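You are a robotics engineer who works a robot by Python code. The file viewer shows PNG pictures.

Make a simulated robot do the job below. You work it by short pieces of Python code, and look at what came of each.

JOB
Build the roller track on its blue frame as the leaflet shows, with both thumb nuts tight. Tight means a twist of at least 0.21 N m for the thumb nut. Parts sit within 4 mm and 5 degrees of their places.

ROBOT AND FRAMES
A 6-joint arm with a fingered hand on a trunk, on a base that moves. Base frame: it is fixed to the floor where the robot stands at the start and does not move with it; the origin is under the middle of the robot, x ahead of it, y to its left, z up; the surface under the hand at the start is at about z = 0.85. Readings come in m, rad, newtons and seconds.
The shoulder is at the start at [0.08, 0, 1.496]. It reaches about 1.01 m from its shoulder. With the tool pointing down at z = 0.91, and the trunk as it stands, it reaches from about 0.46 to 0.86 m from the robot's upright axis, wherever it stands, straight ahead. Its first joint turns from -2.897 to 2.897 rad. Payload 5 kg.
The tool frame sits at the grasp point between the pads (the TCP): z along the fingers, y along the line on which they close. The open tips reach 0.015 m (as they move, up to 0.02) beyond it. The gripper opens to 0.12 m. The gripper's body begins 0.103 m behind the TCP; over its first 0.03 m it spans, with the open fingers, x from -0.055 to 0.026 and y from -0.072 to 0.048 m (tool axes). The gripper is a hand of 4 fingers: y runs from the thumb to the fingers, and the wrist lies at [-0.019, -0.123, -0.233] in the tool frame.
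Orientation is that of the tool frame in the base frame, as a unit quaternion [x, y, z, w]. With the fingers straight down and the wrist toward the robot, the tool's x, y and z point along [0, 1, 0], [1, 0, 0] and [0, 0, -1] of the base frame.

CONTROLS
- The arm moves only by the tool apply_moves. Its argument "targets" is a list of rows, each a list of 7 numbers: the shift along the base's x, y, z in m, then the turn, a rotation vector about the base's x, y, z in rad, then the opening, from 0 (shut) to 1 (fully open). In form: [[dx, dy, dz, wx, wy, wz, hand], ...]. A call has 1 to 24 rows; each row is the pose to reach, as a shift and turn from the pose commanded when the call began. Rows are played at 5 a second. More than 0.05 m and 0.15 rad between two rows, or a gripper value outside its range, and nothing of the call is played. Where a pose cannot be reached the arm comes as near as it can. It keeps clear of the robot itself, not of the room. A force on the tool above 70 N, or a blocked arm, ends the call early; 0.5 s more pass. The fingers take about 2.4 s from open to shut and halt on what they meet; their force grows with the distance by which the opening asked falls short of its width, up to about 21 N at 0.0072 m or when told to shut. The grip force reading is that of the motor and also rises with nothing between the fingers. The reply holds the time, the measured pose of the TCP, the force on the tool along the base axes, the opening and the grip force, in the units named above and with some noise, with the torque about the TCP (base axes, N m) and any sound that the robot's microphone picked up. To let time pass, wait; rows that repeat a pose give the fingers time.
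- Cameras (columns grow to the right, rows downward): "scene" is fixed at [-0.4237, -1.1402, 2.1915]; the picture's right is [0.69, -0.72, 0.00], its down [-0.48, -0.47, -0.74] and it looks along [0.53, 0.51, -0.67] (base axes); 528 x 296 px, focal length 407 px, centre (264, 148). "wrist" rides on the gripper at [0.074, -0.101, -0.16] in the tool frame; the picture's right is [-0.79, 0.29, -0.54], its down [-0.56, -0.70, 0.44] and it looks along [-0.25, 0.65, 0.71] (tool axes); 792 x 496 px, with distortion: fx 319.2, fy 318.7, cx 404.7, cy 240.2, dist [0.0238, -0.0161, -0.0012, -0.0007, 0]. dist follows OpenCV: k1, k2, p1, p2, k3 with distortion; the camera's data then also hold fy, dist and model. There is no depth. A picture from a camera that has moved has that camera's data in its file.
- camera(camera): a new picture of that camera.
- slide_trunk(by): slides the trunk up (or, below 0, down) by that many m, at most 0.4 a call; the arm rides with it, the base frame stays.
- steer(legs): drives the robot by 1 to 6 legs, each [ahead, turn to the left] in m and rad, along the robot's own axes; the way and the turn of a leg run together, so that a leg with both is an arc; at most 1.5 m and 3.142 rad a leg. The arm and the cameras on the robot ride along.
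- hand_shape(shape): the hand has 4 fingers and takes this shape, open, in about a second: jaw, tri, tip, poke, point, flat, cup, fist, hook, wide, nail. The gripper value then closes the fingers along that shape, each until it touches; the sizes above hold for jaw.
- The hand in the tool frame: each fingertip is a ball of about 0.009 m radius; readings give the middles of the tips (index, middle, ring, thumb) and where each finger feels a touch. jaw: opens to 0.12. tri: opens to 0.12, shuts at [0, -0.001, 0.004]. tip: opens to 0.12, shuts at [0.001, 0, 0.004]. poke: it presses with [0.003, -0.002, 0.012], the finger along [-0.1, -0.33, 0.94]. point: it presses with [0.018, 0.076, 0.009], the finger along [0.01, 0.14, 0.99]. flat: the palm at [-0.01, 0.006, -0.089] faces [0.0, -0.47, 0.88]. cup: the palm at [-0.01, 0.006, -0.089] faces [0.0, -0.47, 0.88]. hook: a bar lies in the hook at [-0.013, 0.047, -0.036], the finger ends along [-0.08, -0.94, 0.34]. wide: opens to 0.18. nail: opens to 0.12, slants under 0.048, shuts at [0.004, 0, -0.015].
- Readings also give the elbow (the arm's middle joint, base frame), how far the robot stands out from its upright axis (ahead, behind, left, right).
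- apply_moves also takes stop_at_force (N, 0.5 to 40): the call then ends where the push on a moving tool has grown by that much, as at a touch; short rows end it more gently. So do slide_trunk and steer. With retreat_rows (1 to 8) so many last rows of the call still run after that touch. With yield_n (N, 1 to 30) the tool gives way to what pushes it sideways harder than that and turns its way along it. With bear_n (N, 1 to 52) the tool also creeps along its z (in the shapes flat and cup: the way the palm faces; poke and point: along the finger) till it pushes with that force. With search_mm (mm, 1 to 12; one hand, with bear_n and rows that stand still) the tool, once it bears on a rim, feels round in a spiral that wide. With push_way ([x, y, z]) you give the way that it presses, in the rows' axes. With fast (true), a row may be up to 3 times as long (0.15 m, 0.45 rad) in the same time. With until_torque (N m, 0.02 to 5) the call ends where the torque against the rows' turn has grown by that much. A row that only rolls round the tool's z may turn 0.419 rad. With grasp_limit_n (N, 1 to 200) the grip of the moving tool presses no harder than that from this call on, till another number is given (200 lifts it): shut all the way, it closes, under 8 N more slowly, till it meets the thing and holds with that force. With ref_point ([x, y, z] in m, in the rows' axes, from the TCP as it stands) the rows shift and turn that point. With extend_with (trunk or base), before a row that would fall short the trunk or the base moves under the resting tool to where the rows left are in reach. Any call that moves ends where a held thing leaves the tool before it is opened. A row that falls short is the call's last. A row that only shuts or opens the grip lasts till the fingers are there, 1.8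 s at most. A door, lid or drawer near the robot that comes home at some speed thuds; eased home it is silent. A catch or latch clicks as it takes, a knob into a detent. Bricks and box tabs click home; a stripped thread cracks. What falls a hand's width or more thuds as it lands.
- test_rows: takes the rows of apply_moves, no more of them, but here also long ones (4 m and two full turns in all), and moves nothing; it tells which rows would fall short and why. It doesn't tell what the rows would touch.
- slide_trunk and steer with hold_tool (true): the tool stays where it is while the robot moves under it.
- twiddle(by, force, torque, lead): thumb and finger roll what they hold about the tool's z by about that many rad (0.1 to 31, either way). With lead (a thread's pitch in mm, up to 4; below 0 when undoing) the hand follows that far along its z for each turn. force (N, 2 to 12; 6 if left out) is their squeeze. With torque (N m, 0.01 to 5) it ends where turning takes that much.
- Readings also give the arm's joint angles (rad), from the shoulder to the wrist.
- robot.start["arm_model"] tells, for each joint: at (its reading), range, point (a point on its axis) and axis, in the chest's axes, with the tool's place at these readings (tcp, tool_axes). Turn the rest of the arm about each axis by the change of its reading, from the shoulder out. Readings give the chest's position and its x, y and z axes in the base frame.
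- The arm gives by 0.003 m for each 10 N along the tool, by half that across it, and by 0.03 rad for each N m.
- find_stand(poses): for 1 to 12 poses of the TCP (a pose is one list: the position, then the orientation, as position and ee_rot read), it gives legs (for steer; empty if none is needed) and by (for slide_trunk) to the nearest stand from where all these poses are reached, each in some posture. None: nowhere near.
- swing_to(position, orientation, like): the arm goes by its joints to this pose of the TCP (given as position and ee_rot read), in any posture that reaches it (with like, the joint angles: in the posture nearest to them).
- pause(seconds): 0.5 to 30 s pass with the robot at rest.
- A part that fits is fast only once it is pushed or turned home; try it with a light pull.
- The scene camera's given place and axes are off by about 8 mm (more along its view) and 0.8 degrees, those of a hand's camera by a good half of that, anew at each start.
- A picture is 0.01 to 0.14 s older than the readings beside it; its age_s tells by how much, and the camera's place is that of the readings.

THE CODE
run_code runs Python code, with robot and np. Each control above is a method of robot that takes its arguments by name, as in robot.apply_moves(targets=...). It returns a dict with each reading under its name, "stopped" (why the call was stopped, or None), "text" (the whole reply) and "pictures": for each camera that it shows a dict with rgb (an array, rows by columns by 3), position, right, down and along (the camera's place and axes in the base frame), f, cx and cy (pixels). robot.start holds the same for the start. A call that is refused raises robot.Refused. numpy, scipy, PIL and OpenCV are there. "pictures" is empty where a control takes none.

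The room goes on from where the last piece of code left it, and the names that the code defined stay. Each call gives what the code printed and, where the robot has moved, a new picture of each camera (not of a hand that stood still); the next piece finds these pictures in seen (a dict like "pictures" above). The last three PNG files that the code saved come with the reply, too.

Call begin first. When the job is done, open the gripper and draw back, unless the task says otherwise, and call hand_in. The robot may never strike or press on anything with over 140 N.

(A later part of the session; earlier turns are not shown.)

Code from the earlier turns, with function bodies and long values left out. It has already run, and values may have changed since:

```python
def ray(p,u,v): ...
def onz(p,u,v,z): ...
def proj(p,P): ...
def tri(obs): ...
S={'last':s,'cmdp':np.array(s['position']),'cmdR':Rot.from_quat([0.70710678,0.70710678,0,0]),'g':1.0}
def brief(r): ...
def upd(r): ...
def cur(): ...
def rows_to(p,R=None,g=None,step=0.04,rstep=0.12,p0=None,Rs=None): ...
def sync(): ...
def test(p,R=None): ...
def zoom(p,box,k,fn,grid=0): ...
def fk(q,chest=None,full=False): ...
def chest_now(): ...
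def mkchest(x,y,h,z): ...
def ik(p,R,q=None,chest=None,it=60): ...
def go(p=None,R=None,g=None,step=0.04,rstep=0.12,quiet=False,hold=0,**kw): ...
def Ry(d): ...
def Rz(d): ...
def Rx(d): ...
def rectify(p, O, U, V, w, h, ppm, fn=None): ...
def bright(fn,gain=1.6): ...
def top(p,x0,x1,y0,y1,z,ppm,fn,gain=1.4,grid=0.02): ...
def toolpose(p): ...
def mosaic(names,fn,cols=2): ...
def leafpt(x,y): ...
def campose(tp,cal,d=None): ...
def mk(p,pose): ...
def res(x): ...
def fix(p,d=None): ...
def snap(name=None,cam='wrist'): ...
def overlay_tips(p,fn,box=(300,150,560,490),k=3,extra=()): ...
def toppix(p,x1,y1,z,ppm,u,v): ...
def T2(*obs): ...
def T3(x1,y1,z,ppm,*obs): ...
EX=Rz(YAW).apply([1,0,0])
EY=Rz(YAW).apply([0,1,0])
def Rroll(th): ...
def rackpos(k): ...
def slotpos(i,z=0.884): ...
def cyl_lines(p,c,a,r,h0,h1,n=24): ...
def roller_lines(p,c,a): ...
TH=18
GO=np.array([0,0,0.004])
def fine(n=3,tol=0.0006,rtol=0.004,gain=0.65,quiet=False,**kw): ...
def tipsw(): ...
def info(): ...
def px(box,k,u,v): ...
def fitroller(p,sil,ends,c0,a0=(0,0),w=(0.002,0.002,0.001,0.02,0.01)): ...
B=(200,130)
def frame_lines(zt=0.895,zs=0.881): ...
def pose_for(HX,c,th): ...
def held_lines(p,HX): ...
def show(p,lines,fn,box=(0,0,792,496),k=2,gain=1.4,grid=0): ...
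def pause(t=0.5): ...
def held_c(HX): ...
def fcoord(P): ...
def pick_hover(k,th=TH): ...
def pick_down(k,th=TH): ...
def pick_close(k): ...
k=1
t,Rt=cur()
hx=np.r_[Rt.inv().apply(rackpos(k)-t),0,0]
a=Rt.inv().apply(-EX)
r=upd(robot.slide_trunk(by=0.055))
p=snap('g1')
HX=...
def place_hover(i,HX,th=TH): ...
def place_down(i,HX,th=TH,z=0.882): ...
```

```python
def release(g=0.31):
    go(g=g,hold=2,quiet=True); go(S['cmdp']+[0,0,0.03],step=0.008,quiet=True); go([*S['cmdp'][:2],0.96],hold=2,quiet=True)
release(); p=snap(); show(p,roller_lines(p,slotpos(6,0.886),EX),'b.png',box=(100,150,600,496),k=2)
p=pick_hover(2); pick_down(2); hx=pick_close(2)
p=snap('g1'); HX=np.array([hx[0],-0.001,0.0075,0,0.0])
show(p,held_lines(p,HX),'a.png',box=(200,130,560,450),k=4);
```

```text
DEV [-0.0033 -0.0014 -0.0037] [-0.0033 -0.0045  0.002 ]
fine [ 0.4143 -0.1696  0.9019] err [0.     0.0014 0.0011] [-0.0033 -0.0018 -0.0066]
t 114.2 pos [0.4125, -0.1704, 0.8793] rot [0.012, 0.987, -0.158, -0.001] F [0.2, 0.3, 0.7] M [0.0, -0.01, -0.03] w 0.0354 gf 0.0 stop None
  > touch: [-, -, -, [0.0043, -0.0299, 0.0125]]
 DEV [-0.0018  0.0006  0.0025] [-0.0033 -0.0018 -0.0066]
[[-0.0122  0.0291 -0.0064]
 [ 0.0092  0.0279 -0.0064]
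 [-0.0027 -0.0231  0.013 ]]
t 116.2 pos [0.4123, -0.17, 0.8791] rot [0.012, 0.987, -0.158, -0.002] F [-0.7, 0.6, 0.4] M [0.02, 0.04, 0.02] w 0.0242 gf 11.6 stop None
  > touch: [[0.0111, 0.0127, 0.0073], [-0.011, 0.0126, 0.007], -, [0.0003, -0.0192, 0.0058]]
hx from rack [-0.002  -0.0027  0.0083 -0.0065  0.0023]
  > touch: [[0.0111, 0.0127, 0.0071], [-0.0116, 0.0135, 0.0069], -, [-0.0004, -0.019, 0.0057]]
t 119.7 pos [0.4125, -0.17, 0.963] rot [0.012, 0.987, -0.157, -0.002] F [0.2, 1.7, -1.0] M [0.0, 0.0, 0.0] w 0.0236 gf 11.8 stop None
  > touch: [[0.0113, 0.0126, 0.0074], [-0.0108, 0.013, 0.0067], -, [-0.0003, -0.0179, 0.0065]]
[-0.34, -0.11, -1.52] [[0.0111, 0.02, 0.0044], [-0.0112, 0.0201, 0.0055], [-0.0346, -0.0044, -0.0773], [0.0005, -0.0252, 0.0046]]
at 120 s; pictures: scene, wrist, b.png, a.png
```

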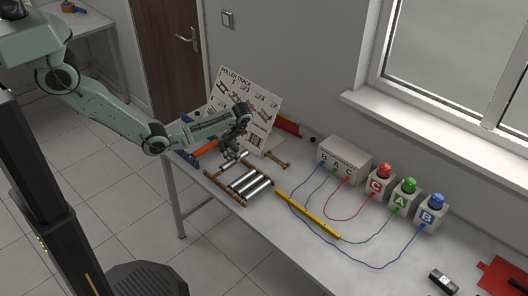

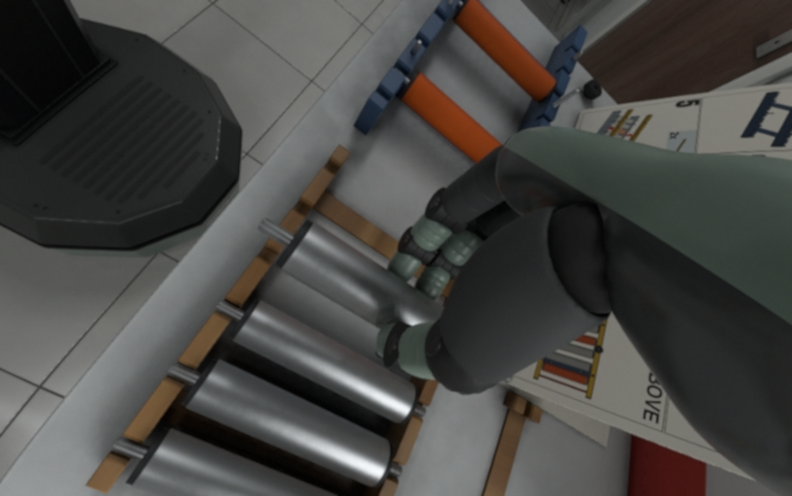

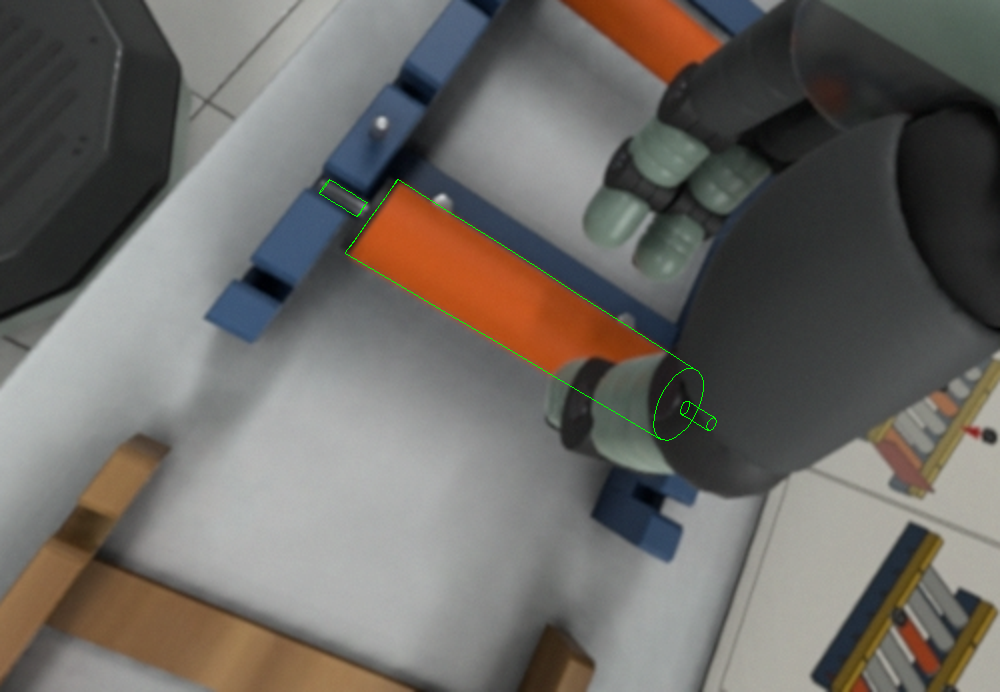

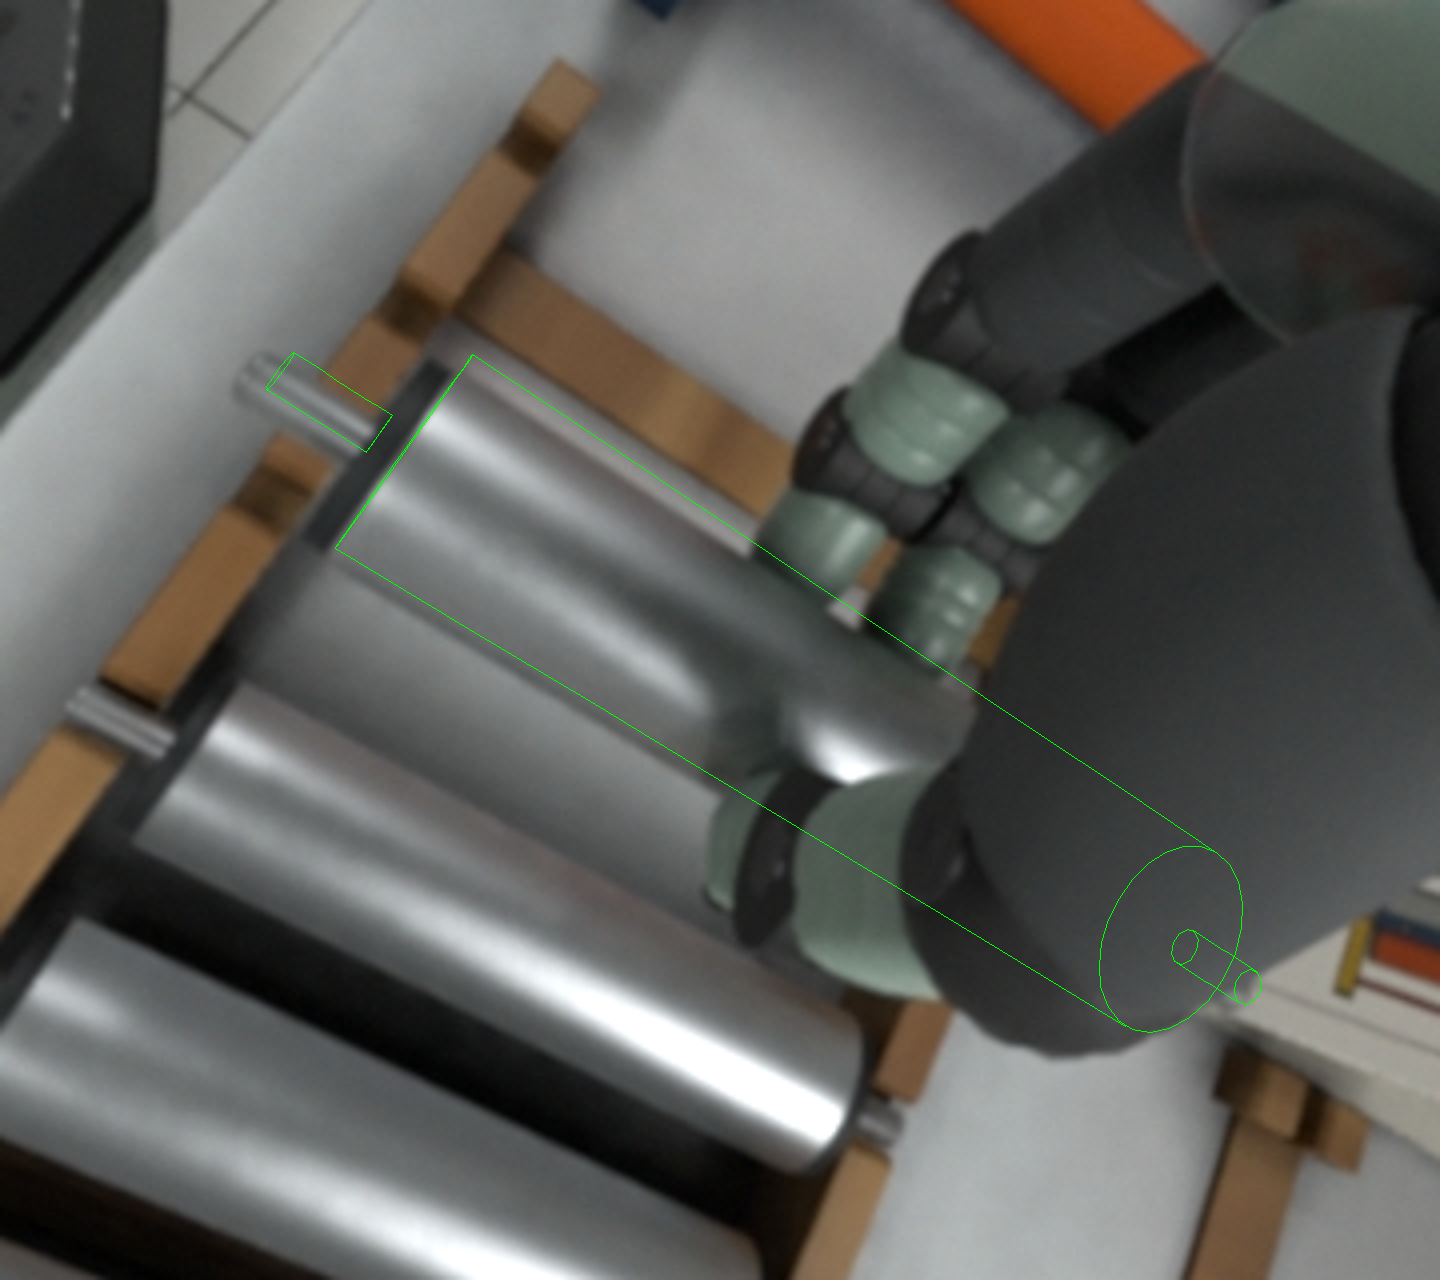

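```python
HX=fitroller(p,[px(B,4,*q) for q in [(452,372),(750,556),(845,622),(328,552),(520,668),(712,785)]],[(px(B,4,250,377),0.094),(px(B,4,1243,990),-0.094)],[-0.002,-0.0025,0.009,],a0=(-0.005,0.002),w=(0.002,0.001,0.001,0.02,0.005))
place_hover(2,HX); place_down(2,HX)
```

```text
fit [-0.0012 -0.001   0.0107 -0.0038  0.0088] [-3.8  0.2 -1.5 -3.5 -2.4 -0.9  1.  -1.  -0.4 -0.3  0.4  1.5  1.7  0.1  1.4]
  > touch: [[0.0112, 0.0126, 0.0074], [-0.0103, 0.0128, 0.0071], -, [0.0006, -0.0179, 0.006]]
  > touch: [[0.0112, 0.0128, 0.0057], [-0.0112, 0.0132, 0.0067], -, [-0.0002, -0.0182, 0.0063]]
  > touch: [[0.0112, 0.0134, 0.0049], [-0.011, 0.0128, 0.0069], -, [0.0009, -0.0181, 0.0063]]
fine [0.421  0.2342 0.9218] err [-0.0004  0.0007 -0.0011] [ 0.0009 -0.0011 -0.0015]
held [-0.0004  0.0727  0.9119] 0.0245
STOP stopped in row 11: the force on the tool changed by as much as was asked; the commanded pose now lies on the row's line, as far along as the tool got []
t 130.3 pos [0.4226, 0.2344, 0.8942] rot [0.012, 0.988, -0.156, -0.005] F [-0.1, 0.2, -2.2] M [0.04, -0.01, 0.0] w 0.0246 gf 12.7 stop stopped in row 11: the force on the tool changed by as much as was asked; the commanded pose now lies on the row's line, as far along as the tool got
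  > touch: [[0.0107, 0.0132, 0.0067], [-0.0118, 0.0134, 0.0064], -, [0.0002, -0.0183, 0.0054]]
held [0.0012 0.0728 0.8843] [-0.33, 2.38, -0.68] [0.0, 0.0, 0.03]
at 131 s; pictures: scene, wrist, a.png, b.png
```

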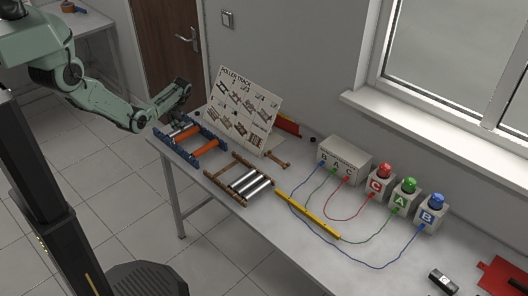

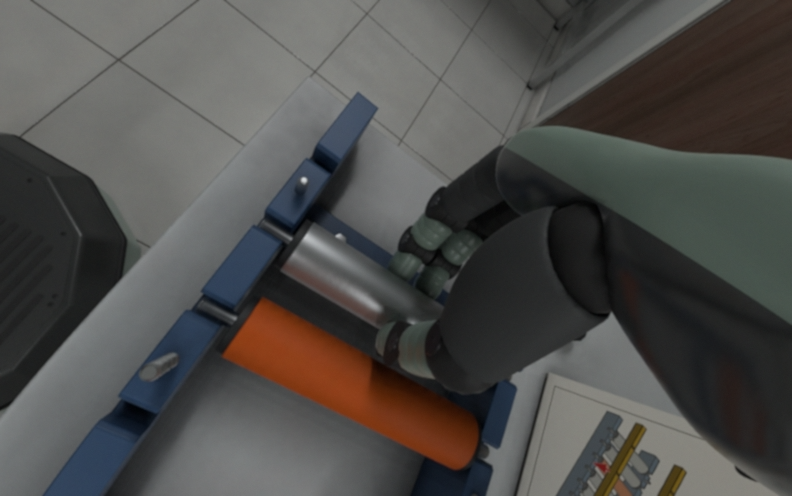

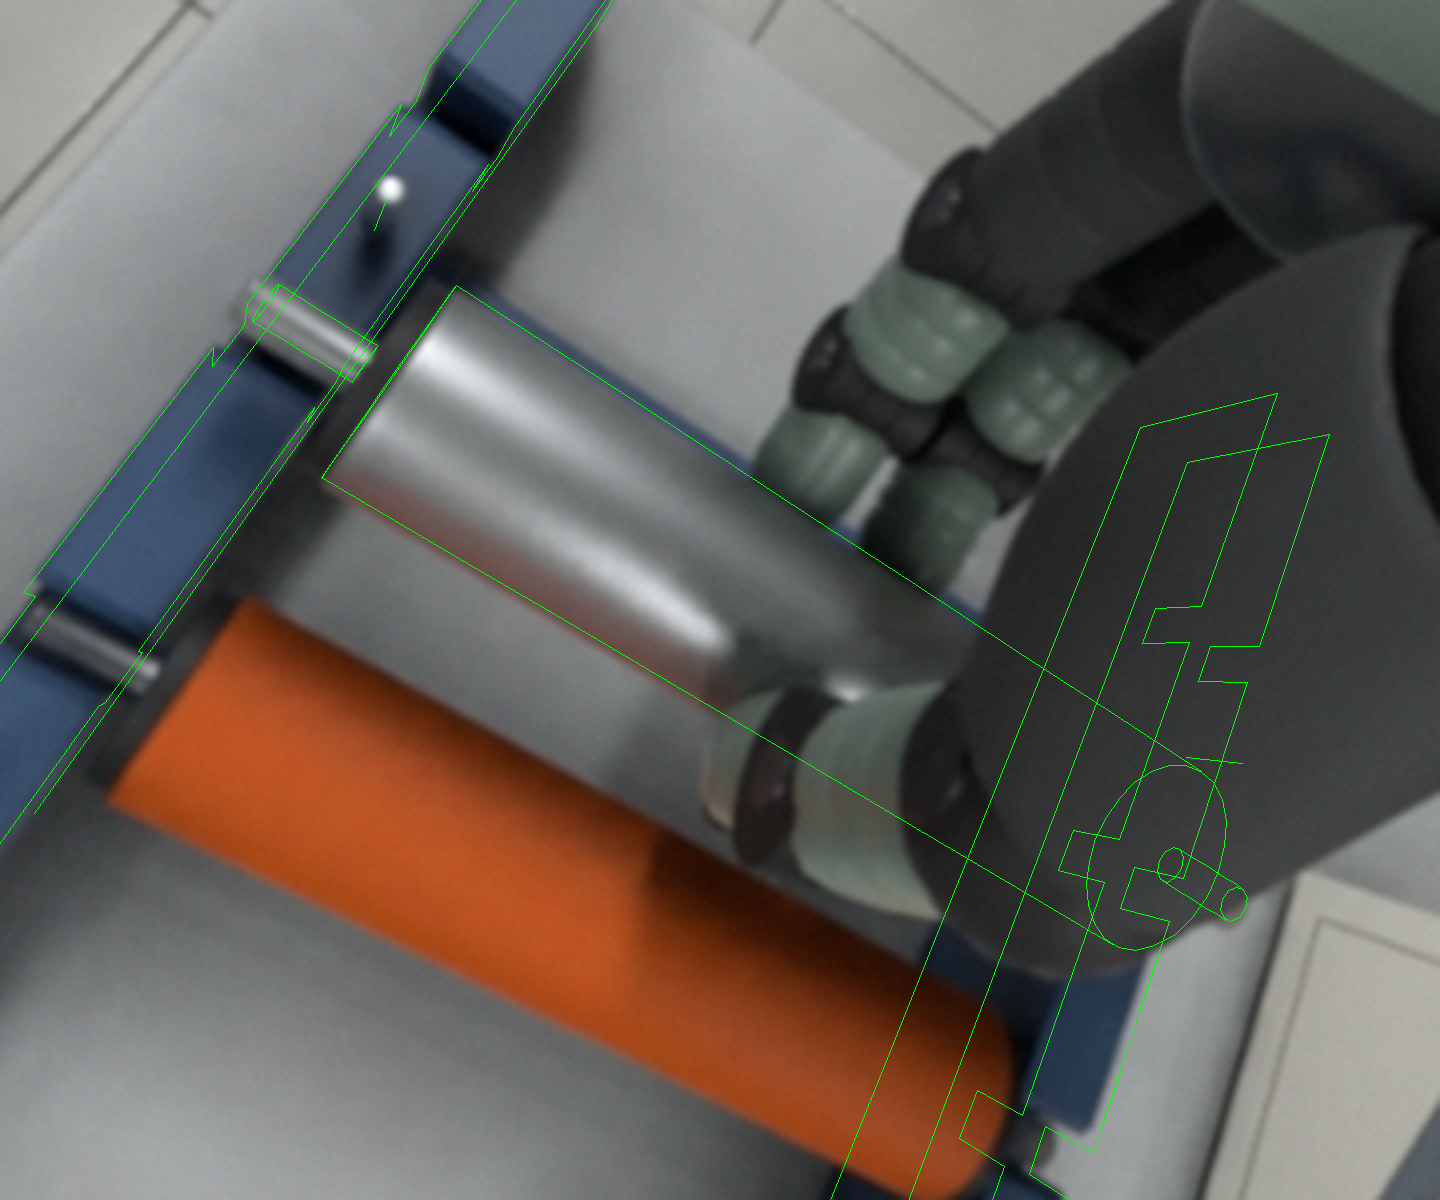

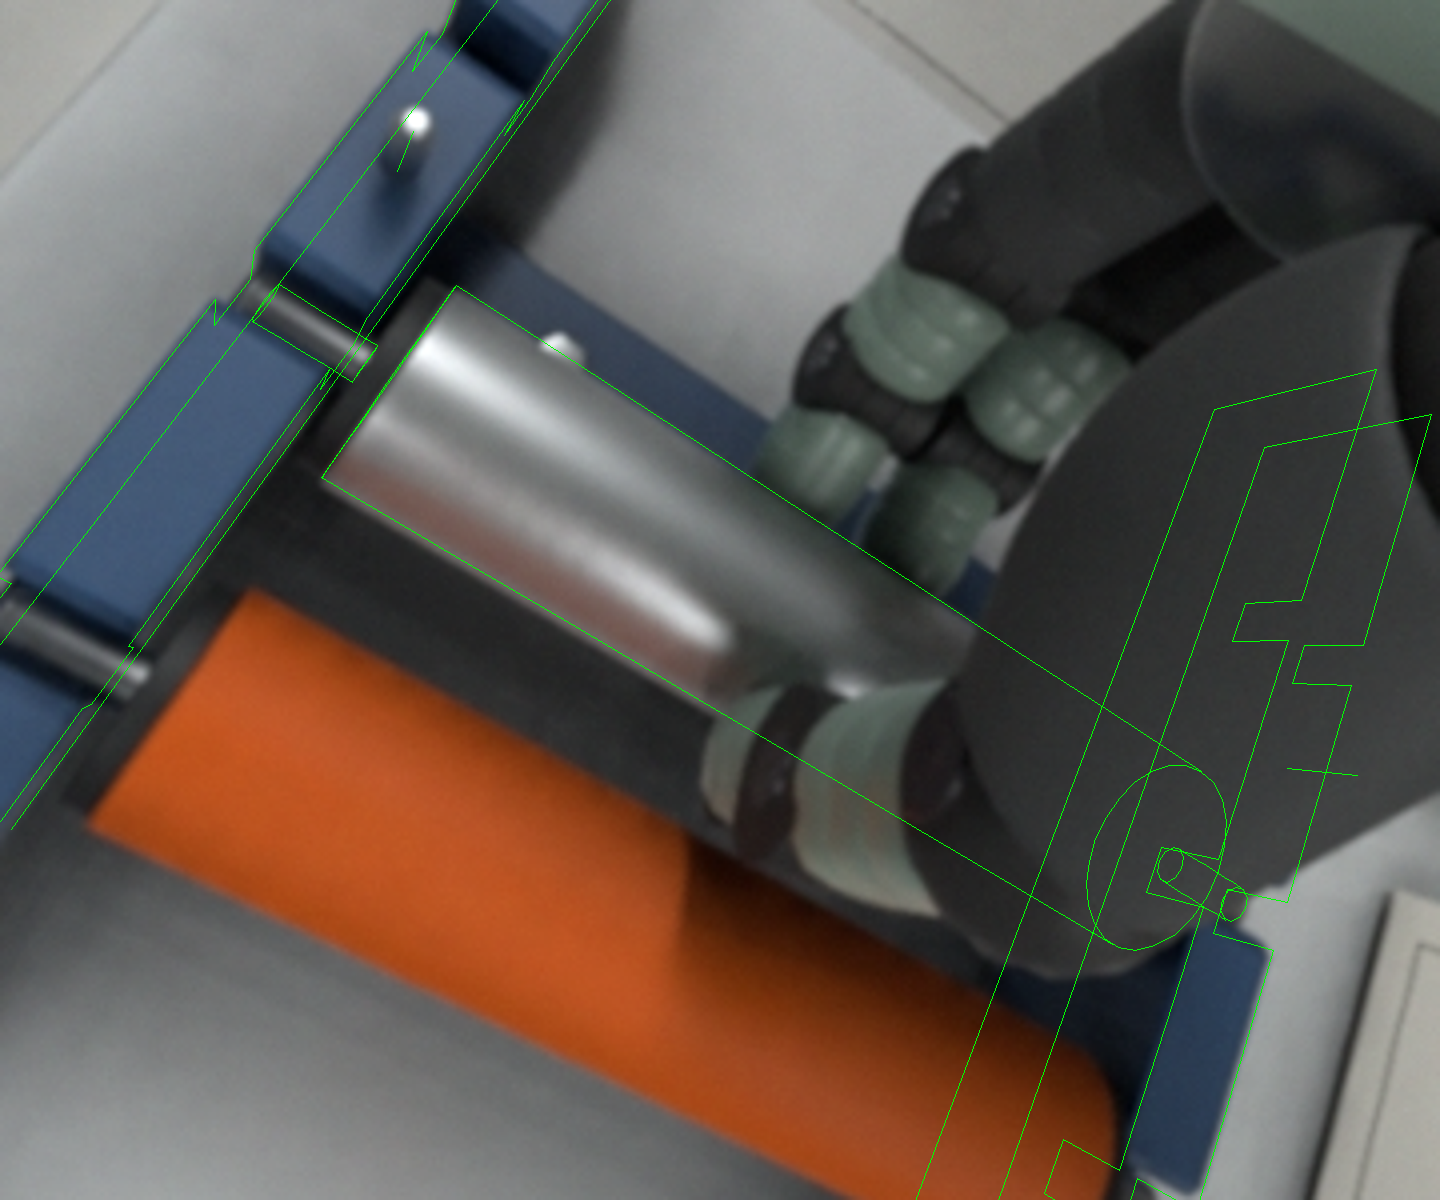

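```python
def pick_down(k,th=TH,dz=-0.002):
    R=Rroll(th); P=rackpos(k)-R.apply(GO)+EY*0.003+EX*0.001
    go(P+[0,0,dz],R,step=0.003,stop_at_force=4,quiet=True); pause(); sync(); S['cmdR']=R
    print(tipsw()[[0,1,3]]-rackpos(k),S['last']['mean force'])
release(0.29); p=snap(); show(p,roller_lines(p,slotpos(2,0.886),EX),'b.png',box=(100,150,600,496),k=2)
print(ik(rackpos(3)+[0,0,0.005],Rroll(TH)),ik(rackpos(5)+[0,0,0.005],Rroll(TH)))
p=pick_hover(3); pick_down(3); hx=pick_close(3)
p=snap('g1'); HX=np.array([hx[0],-0.0015,0.008,0,0.0])
show(p,held_lines(p,HX),'a.png',box=(200,130,560,450),k=4);
```

```text
DEV [-0.0019 -0.0032 -0.0015] [-0.0062  0.0063  0.001 ]
(array([ 0.4688,  0.5862,  0.    ,  0.8134,  0.2976, -1.55  , -2.0532]), 0.0, 0.457) (array([ 0.6   ,  0.8643,  0.    ,  0.2764,  0.2826, -1.3332, -2.2493]), 0.0037, 0.242)
fine [ 0.4134 -0.2165  0.9012] err [-0.0001  0.0004  0.0004] [-0.0033  0.0035  0.0007]
STOP stopped in row 10: the force on the tool changed by as much as was asked; the commanded pose now lies on the row's line, as far along as the tool got []
  > touch: [-, -, -, [0.0038, -0.0298, 0.0112]]
[[-0.0098  0.0284 -0.01  ]
 [ 0.0115  0.0279 -0.0097]
 [ 0.0001 -0.0218  0.0084]] [-0.06, 3.54, 0.77]
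t 147.6 pos [0.4146, -0.2186, 0.8761] rot [0.008, 0.987, -0.159, -0.003] F [-0.8, -0.4, 0.0] M [-0.01, 0.0, 0.03] w 0.0267 gf 12.1 stop None
  > touch: [[0.0108, 0.015, 0.0043], [-0.0118, 0.0147, 0.0042], -, [0.001, -0.0148, 0.0035]]
hx from rack [ 0.0012 -0.0012  0.0047  0.0017  0.003 ]
  > touch: [[0.011, 0.0147, 0.0037], [-0.0114, 0.0149, 0.0037], -, [0.0, -0.0157, 0.0043]]
t 151.0 pos [0.4154, -0.2179, 0.9646] rot [0.007, 0.987, -0.158, -0.004] F [0.0, 0.0, -1.8] M [0.01, -0.04, -0.02] w 0.0266 gf 12.5 stop None
  > touch: [[0.0103, 0.0151, 0.0043], [-0.0121, 0.0144, 0.004], -, [0.0, -0.0159, 0.0039]]
[0.02, -0.35, -1.18] [[0.0107, 0.0213, 0.0052], [-0.0107, 0.0221, 0.0047], [-0.0345, -0.0057, -0.0772], [0.0004, -0.0242, 0.0024]]
at 151 s; pictures: scene, wrist, b.png, a.png
```

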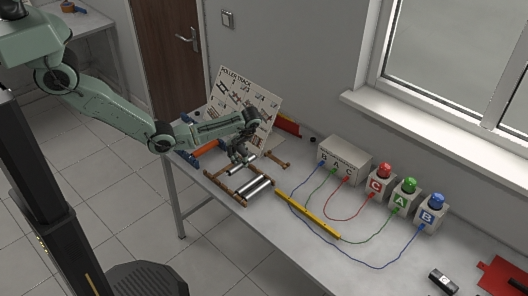

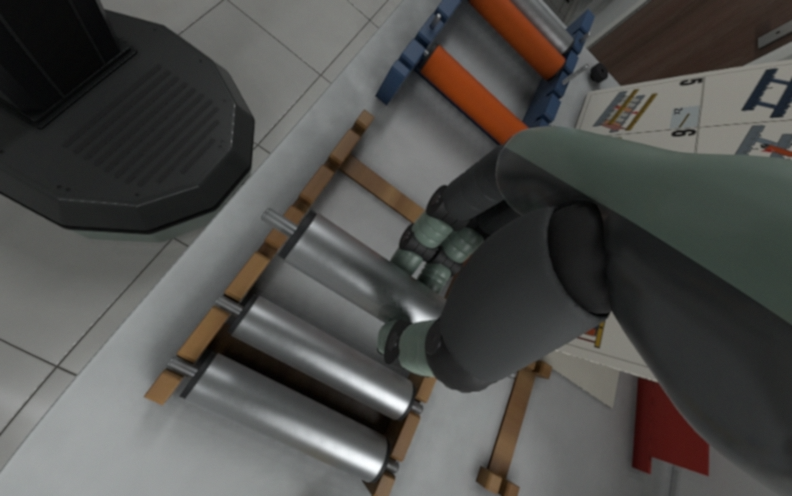

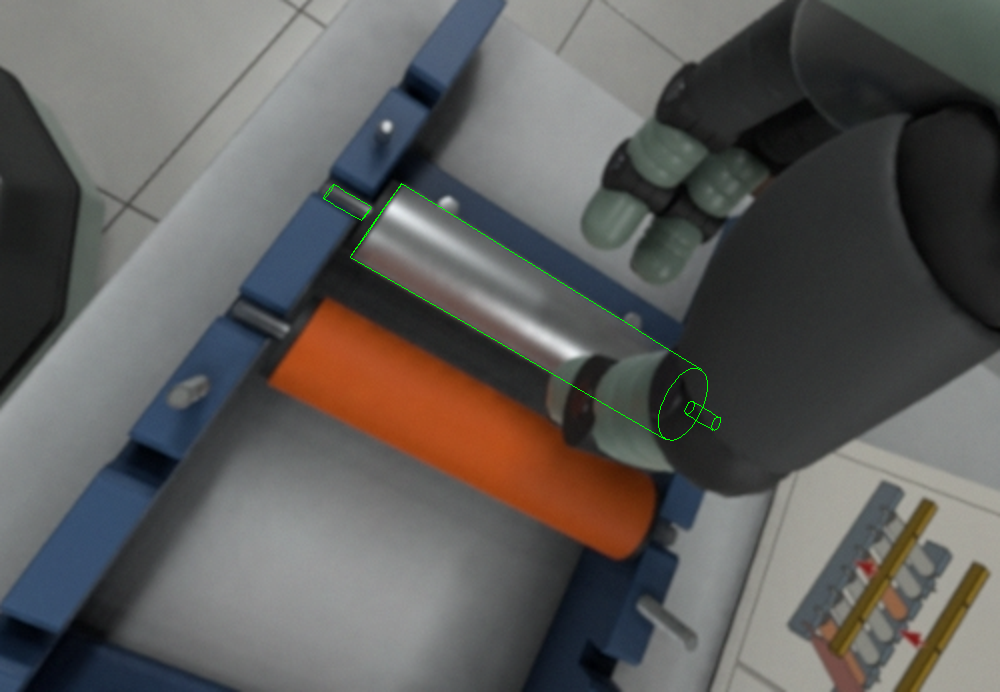

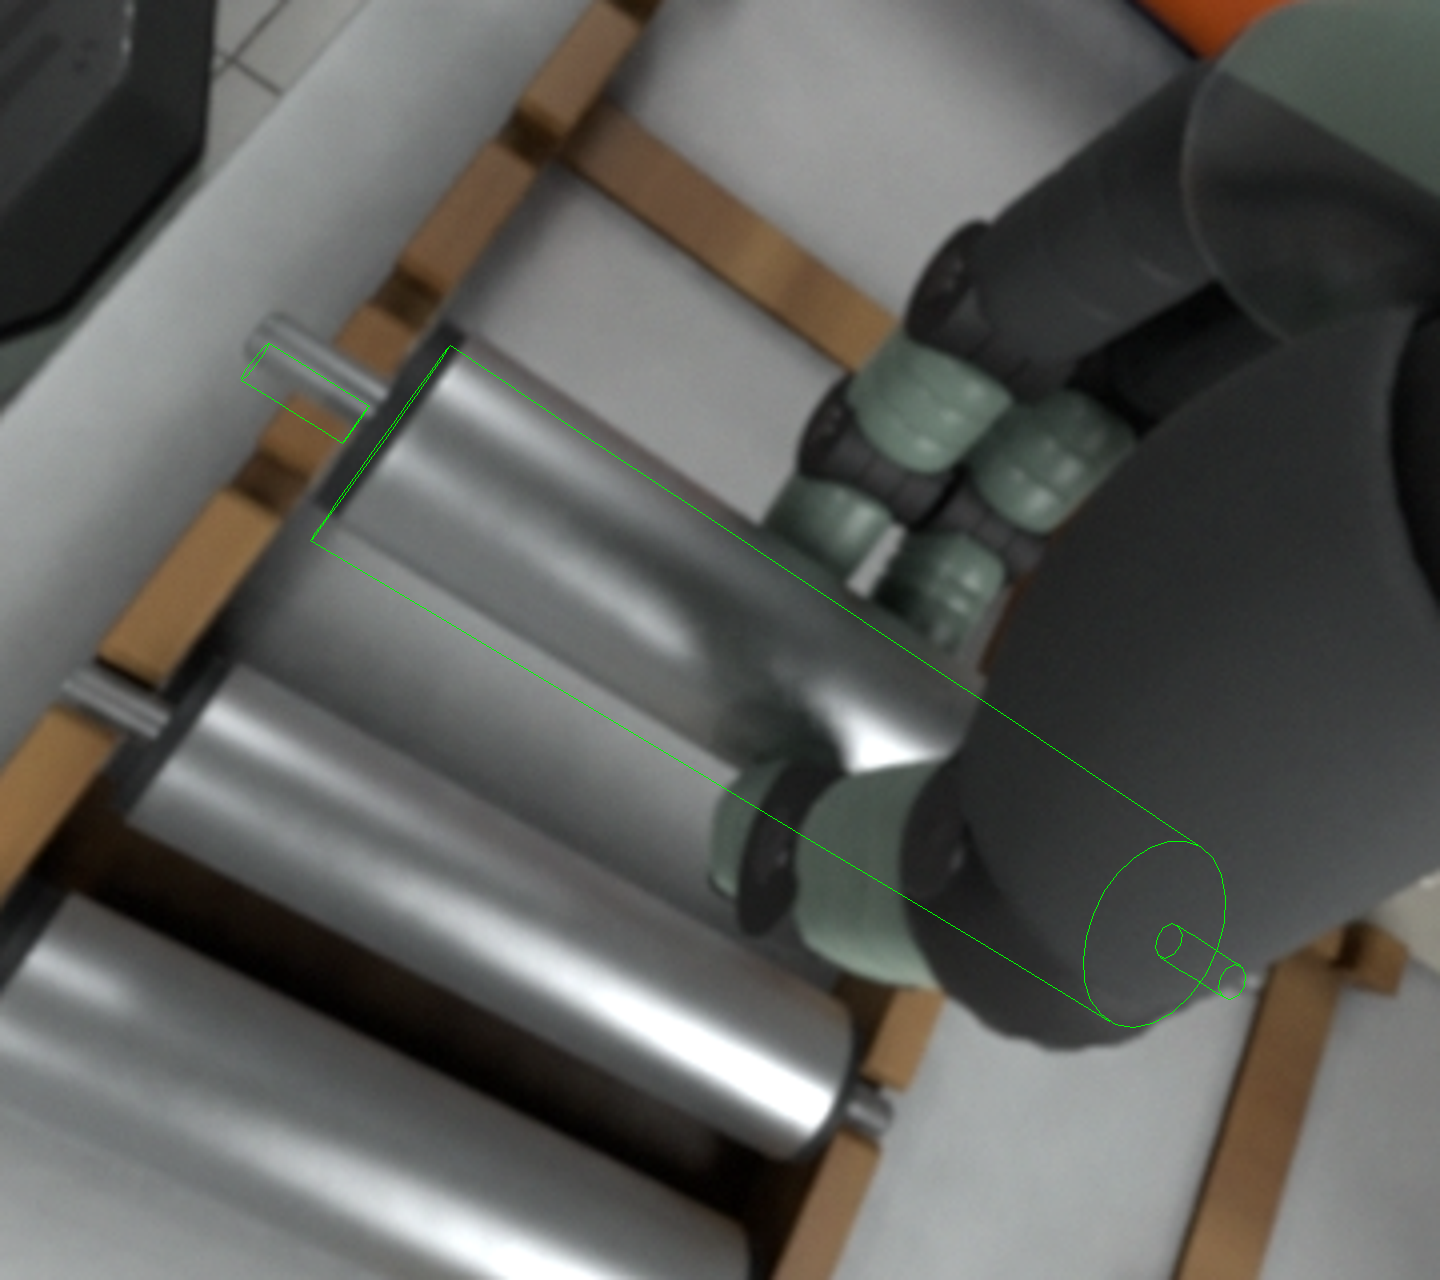

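```python
HX=fitroller(p,[px(B,4,*q) for q in [(472,335),(762,525),(860,595),(335,520),(540,650),(735,767)]],[(px(B,4,262,335),0.094),(px(B,4,1243,982),-0.094)],[0.0,-0.0005,0.0047,],a0=(0.00,0.002),w=(0.002,0.0007,0.0005,0.02,0.005))
place_hover(1,HX); place_down(1,HX)
```

```text
fit [ 0.0007  0.0005  0.0059  0.0079 -0.0051] [-2.2  1.4  0.4 -1.2 -0.1 -1.8 -0.3 -1.6  3.1 -1.1  0.4  1.5  2.3  0.4 -1.4]
  > touch: [[0.0105, 0.0149, 0.0035], [-0.01, 0.0148, 0.0045], -, [-0.001, -0.0158, 0.0042]]
  > touch: [[0.011, 0.0158, 0.0035], [-0.011, 0.0155, 0.004], -, [-0.0004, -0.0171, 0.0039]]
  > touch: [[0.0115, 0.0147, 0.0042], [-0.0118, 0.0146, 0.0037], -, [0.0, -0.015, 0.0042]]
fine [0.4232 0.2801 0.9169] err [-0.0007  0.0015 -0.0018] [ 0.0029 -0.0071 -0.0002]
held [-0.0007  0.1215  0.9112] 0.0266
STOP stopped in row 11: the force on the tool changed by as much as was asked; the commanded pose now lies on the row's line, as far along as the tool got []
t 162.9 pos [0.4222, 0.279, 0.8897] rot [0.005, 0.988, -0.155, 0.004] F [0.0, 0.2, 1.1] M [0.01, 0.03, 0.02] w 0.0267 gf 11.8 stop stopped in row 11: the force on the tool changed by as much as was asked; the commanded pose now lies on the row's line, as far along as the tool got
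  > touch: [[0.0114, 0.0147, 0.0041], [-0.0115, 0.0152, 0.0035], -, [0.0002, -0.018, 0.0037]]
held [-0.0017  0.1204  0.884 ] [-0.01, -0.43, 0.85] [0.03, 0.05, 0.01]
at 163 s; pictures: scene, wrist, a.png, b.png
```

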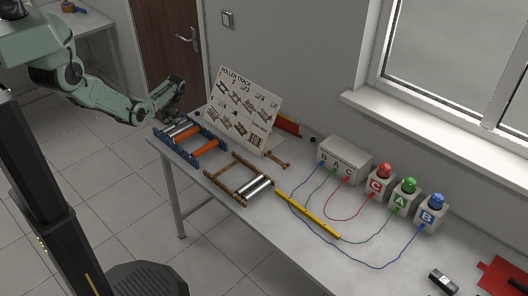

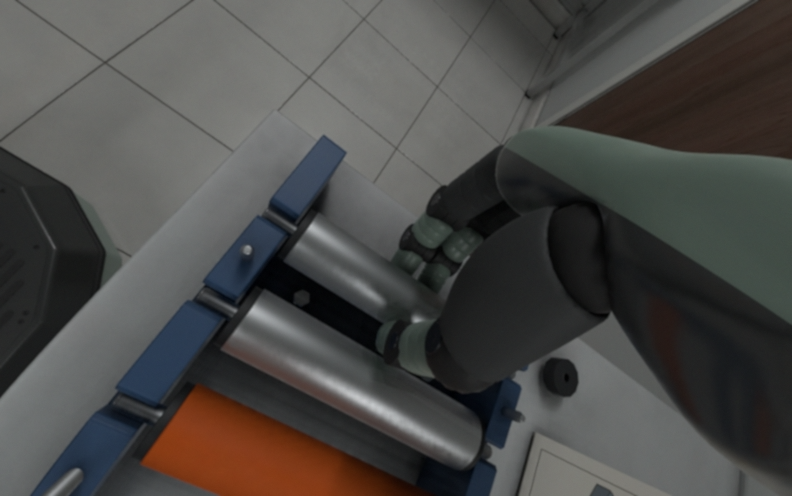

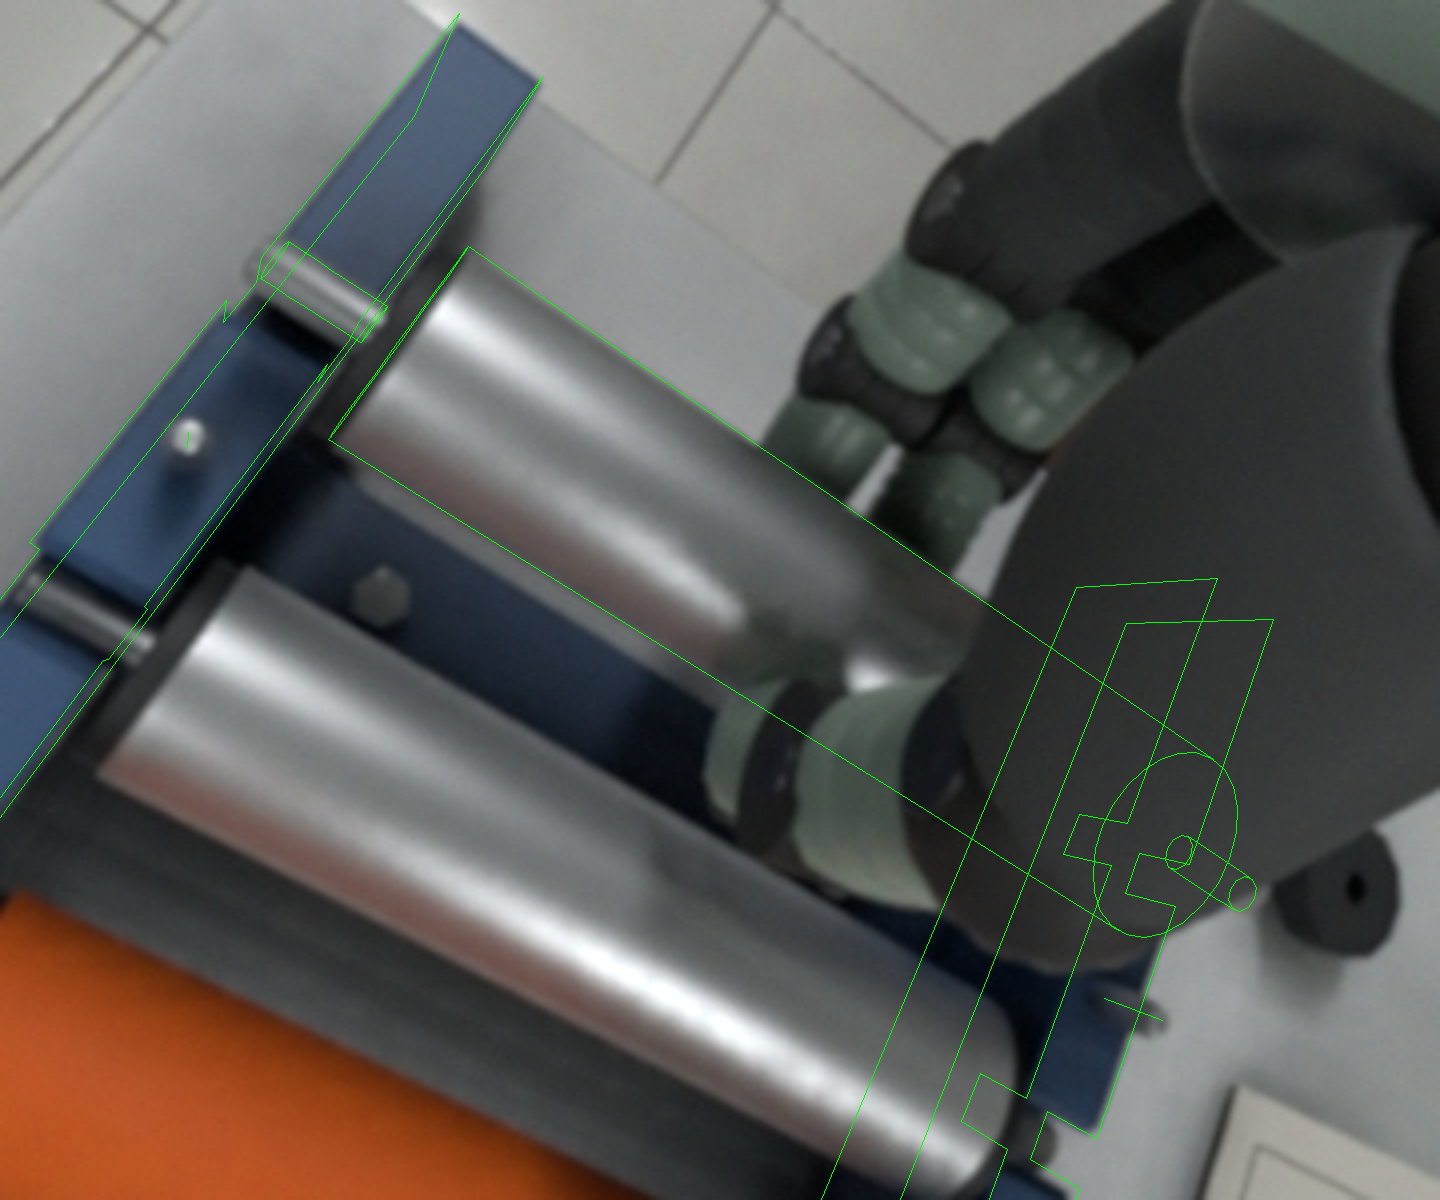

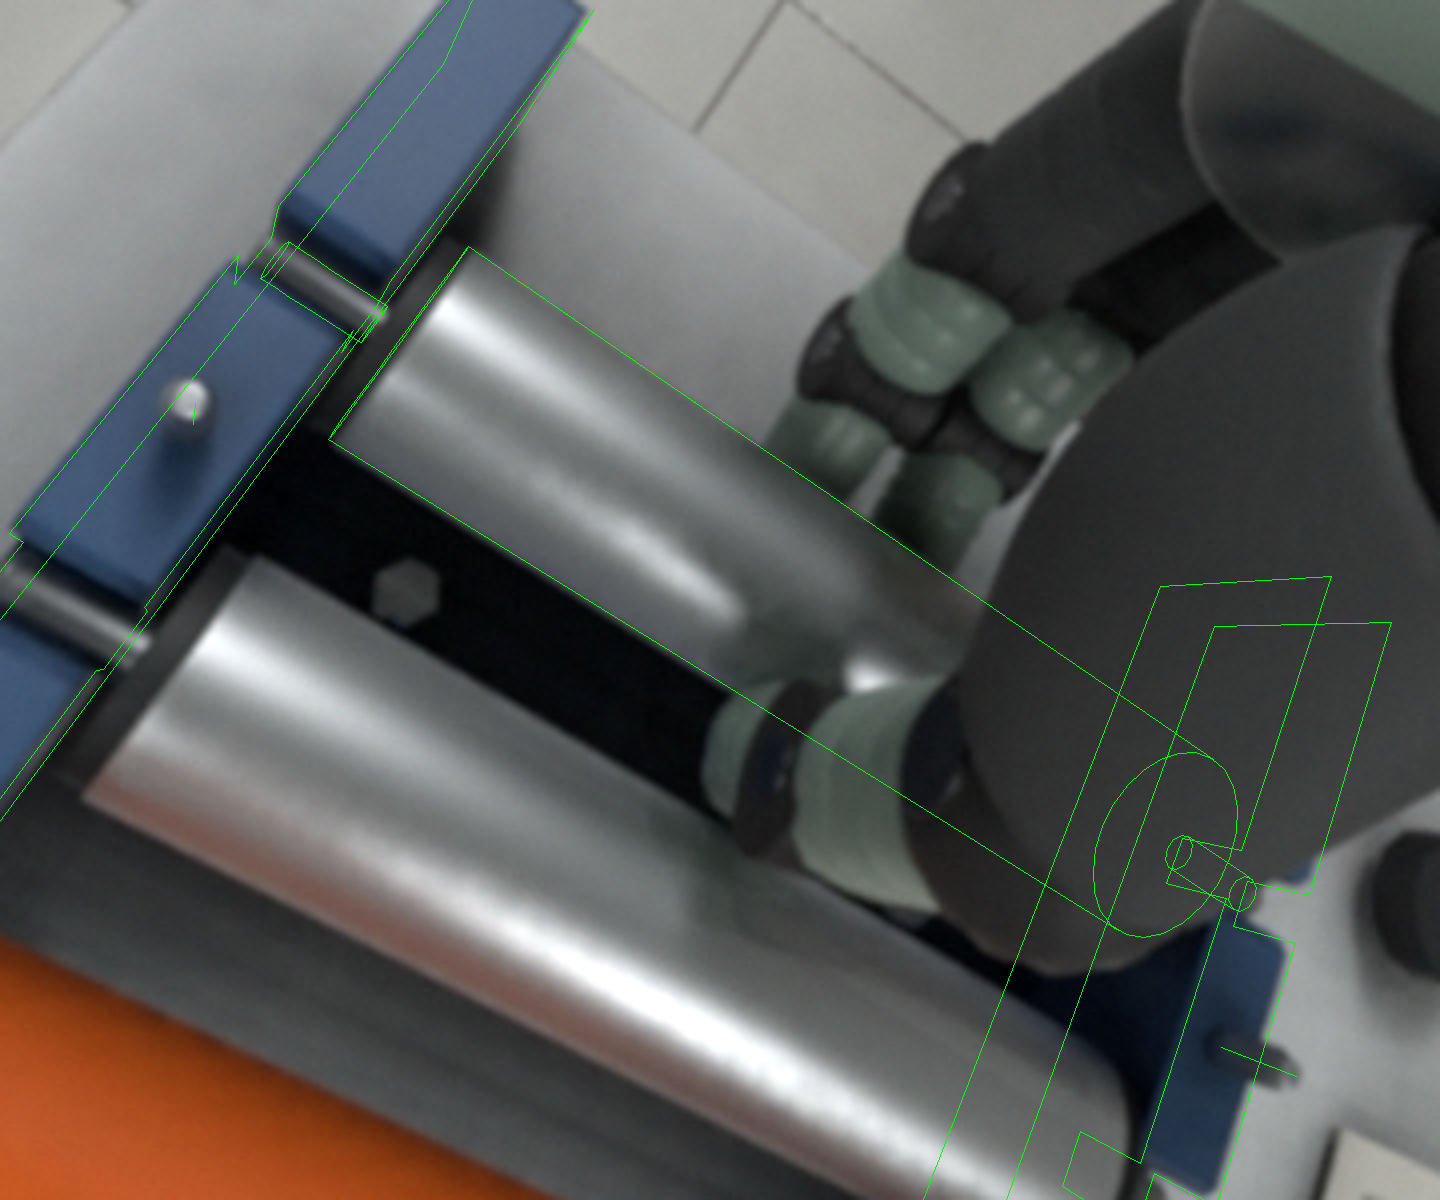

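```python
release(0.29); p=snap(); show(p,roller_lines(p,slotpos(1,0.886),EX),'b.png',box=(100,150,600,496),k=2)
go([0.42,0.1,0.99],quiet=True)
r=upd(robot.slide_trunk(by=-0.03)); pause(); sync(); print(r['chest position'])
for k in (4,5): print(ik(rackpos(k)+[0,0,0.0],Rroll(TH)),ik(rackpos(k)+[0,0,0.093],Rroll(TH)))
for k in (1,2,3): print(ik(rackpos(k)+[0,0,0.093],Rroll(TH)))
p=pick_hover(4); pick_down(4); hx=pick_close(4)
p=snap('g1'); HX=np.array([hx[0],-0.0005,0.006,0,0.0])
show(p,held_lines(p,HX),'a.png',box=(200,130,560,450),k=4);
```

```text
> touch: [-, -, -, [0.0054, -0.0364, 0.0087]]
[-0.1697, -0.0006, 1.5191]
(array([ 0.537 ,  0.6449,  0.    ,  0.7862,  0.2863, -1.5998, -2.1085]), 0.0, 0.407) (array([ 0.537 ,  0.6108,  0.    ,  1.1217,  0.3017, -1.8886, -2.0202]), 0.0, 0.119)
(array([ 0.6002,  0.7725,  0.    ,  0.5433,  0.2755, -1.5062, -2.2001]), 0.0001, 0.501) (array([ 0.6002,  0.6901,  0.    ,  0.9782,  0.2859, -1.8452, -2.1024]), 0.0, 0.162)
(array([ 0.3182,  0.4542,  0.    ,  1.3889,  0.3379, -1.9261, -1.7685]), 0.0001, 0.081)
(array([ 0.3958,  0.4954,  0.    ,  1.3208,  0.3283, -1.9252, -1.8534]), 0.0, 0.082)
(array([ 0.4688,  0.547 ,  0.    ,  1.2333,  0.316 , -1.9137, -1.9373]), 0.0, 0.093)
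 DEV [0.0022 0.0048 0.0007] [-0.0011 -0.0064  0.0023]
 DEV [0.0025 0.0037 0.0008] [-0.0034 -0.0064  0.0023]
 DEV [-0.0026 -0.0022  0.0014] [-0.0033 -0.0025  0.0016]
fine [ 0.4118 -0.2618  0.9006] err [-0.0009  0.0011 -0.0002] [0.0029 0.0014 0.001 ]
  > touch: [-, -, -, [0.0028, -0.0319, 0.0068]]
 DEV [0.0022 0.0013 0.0021] [0.001  0.0014 0.001 ]
[[-0.0083  0.0296 -0.0092]
 [ 0.0163  0.0298 -0.0086]
 [ 0.003  -0.0216  0.0089]] [-0.92, 2.12, 2.47]
t 182.2 pos [0.4147, -0.2627, 0.8747] rot [0.009, 0.988, -0.155, -0.003] F [0.5, 1.7, 0.3] M [-0.09, 0.01, -0.04] w 0.0255 gf 12.2 stop None
  > touch: [[0.0121, 0.0126, 0.0051], [-0.0111, 0.0137, 0.0034], -, [0.0012, -0.0195, 0.0037]]
hx from rack [ 0.002  -0.0035  0.004  -0.0002  0.0034]
  > touch: [[0.0122, 0.0119, 0.0054], [-0.0114, 0.0131, 0.0035], -, [0.0007, -0.0191, 0.0042]]
t 185.7 pos [0.4135, -0.2622, 0.9622] rot [0.008, 0.988, -0.154, -0.003] F [-1.0, -0.6, -2.5] M [0.02, -0.03, 0.01] w 0.0249 gf 12.4 stop None
  > touch: [[0.0119, 0.0115, 0.0047], [-0.0116, 0.0125, 0.0047], -, [0.0003, -0.0184, 0.0046]]
 DEV [-0.0023 -0.0008 -0.0028] [0.0049 0.0034 0.0007]
[-0.25, 0.05, -1.53] [[0.0123, 0.0191, 0.0047], [-0.0116, 0.0195, 0.0044], [-0.0329, -0.0047, -0.0778], [-0.0001, -0.0257, 0.0026]]
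at 186 s; pictures: scene, wrist, b.png, a.png
```

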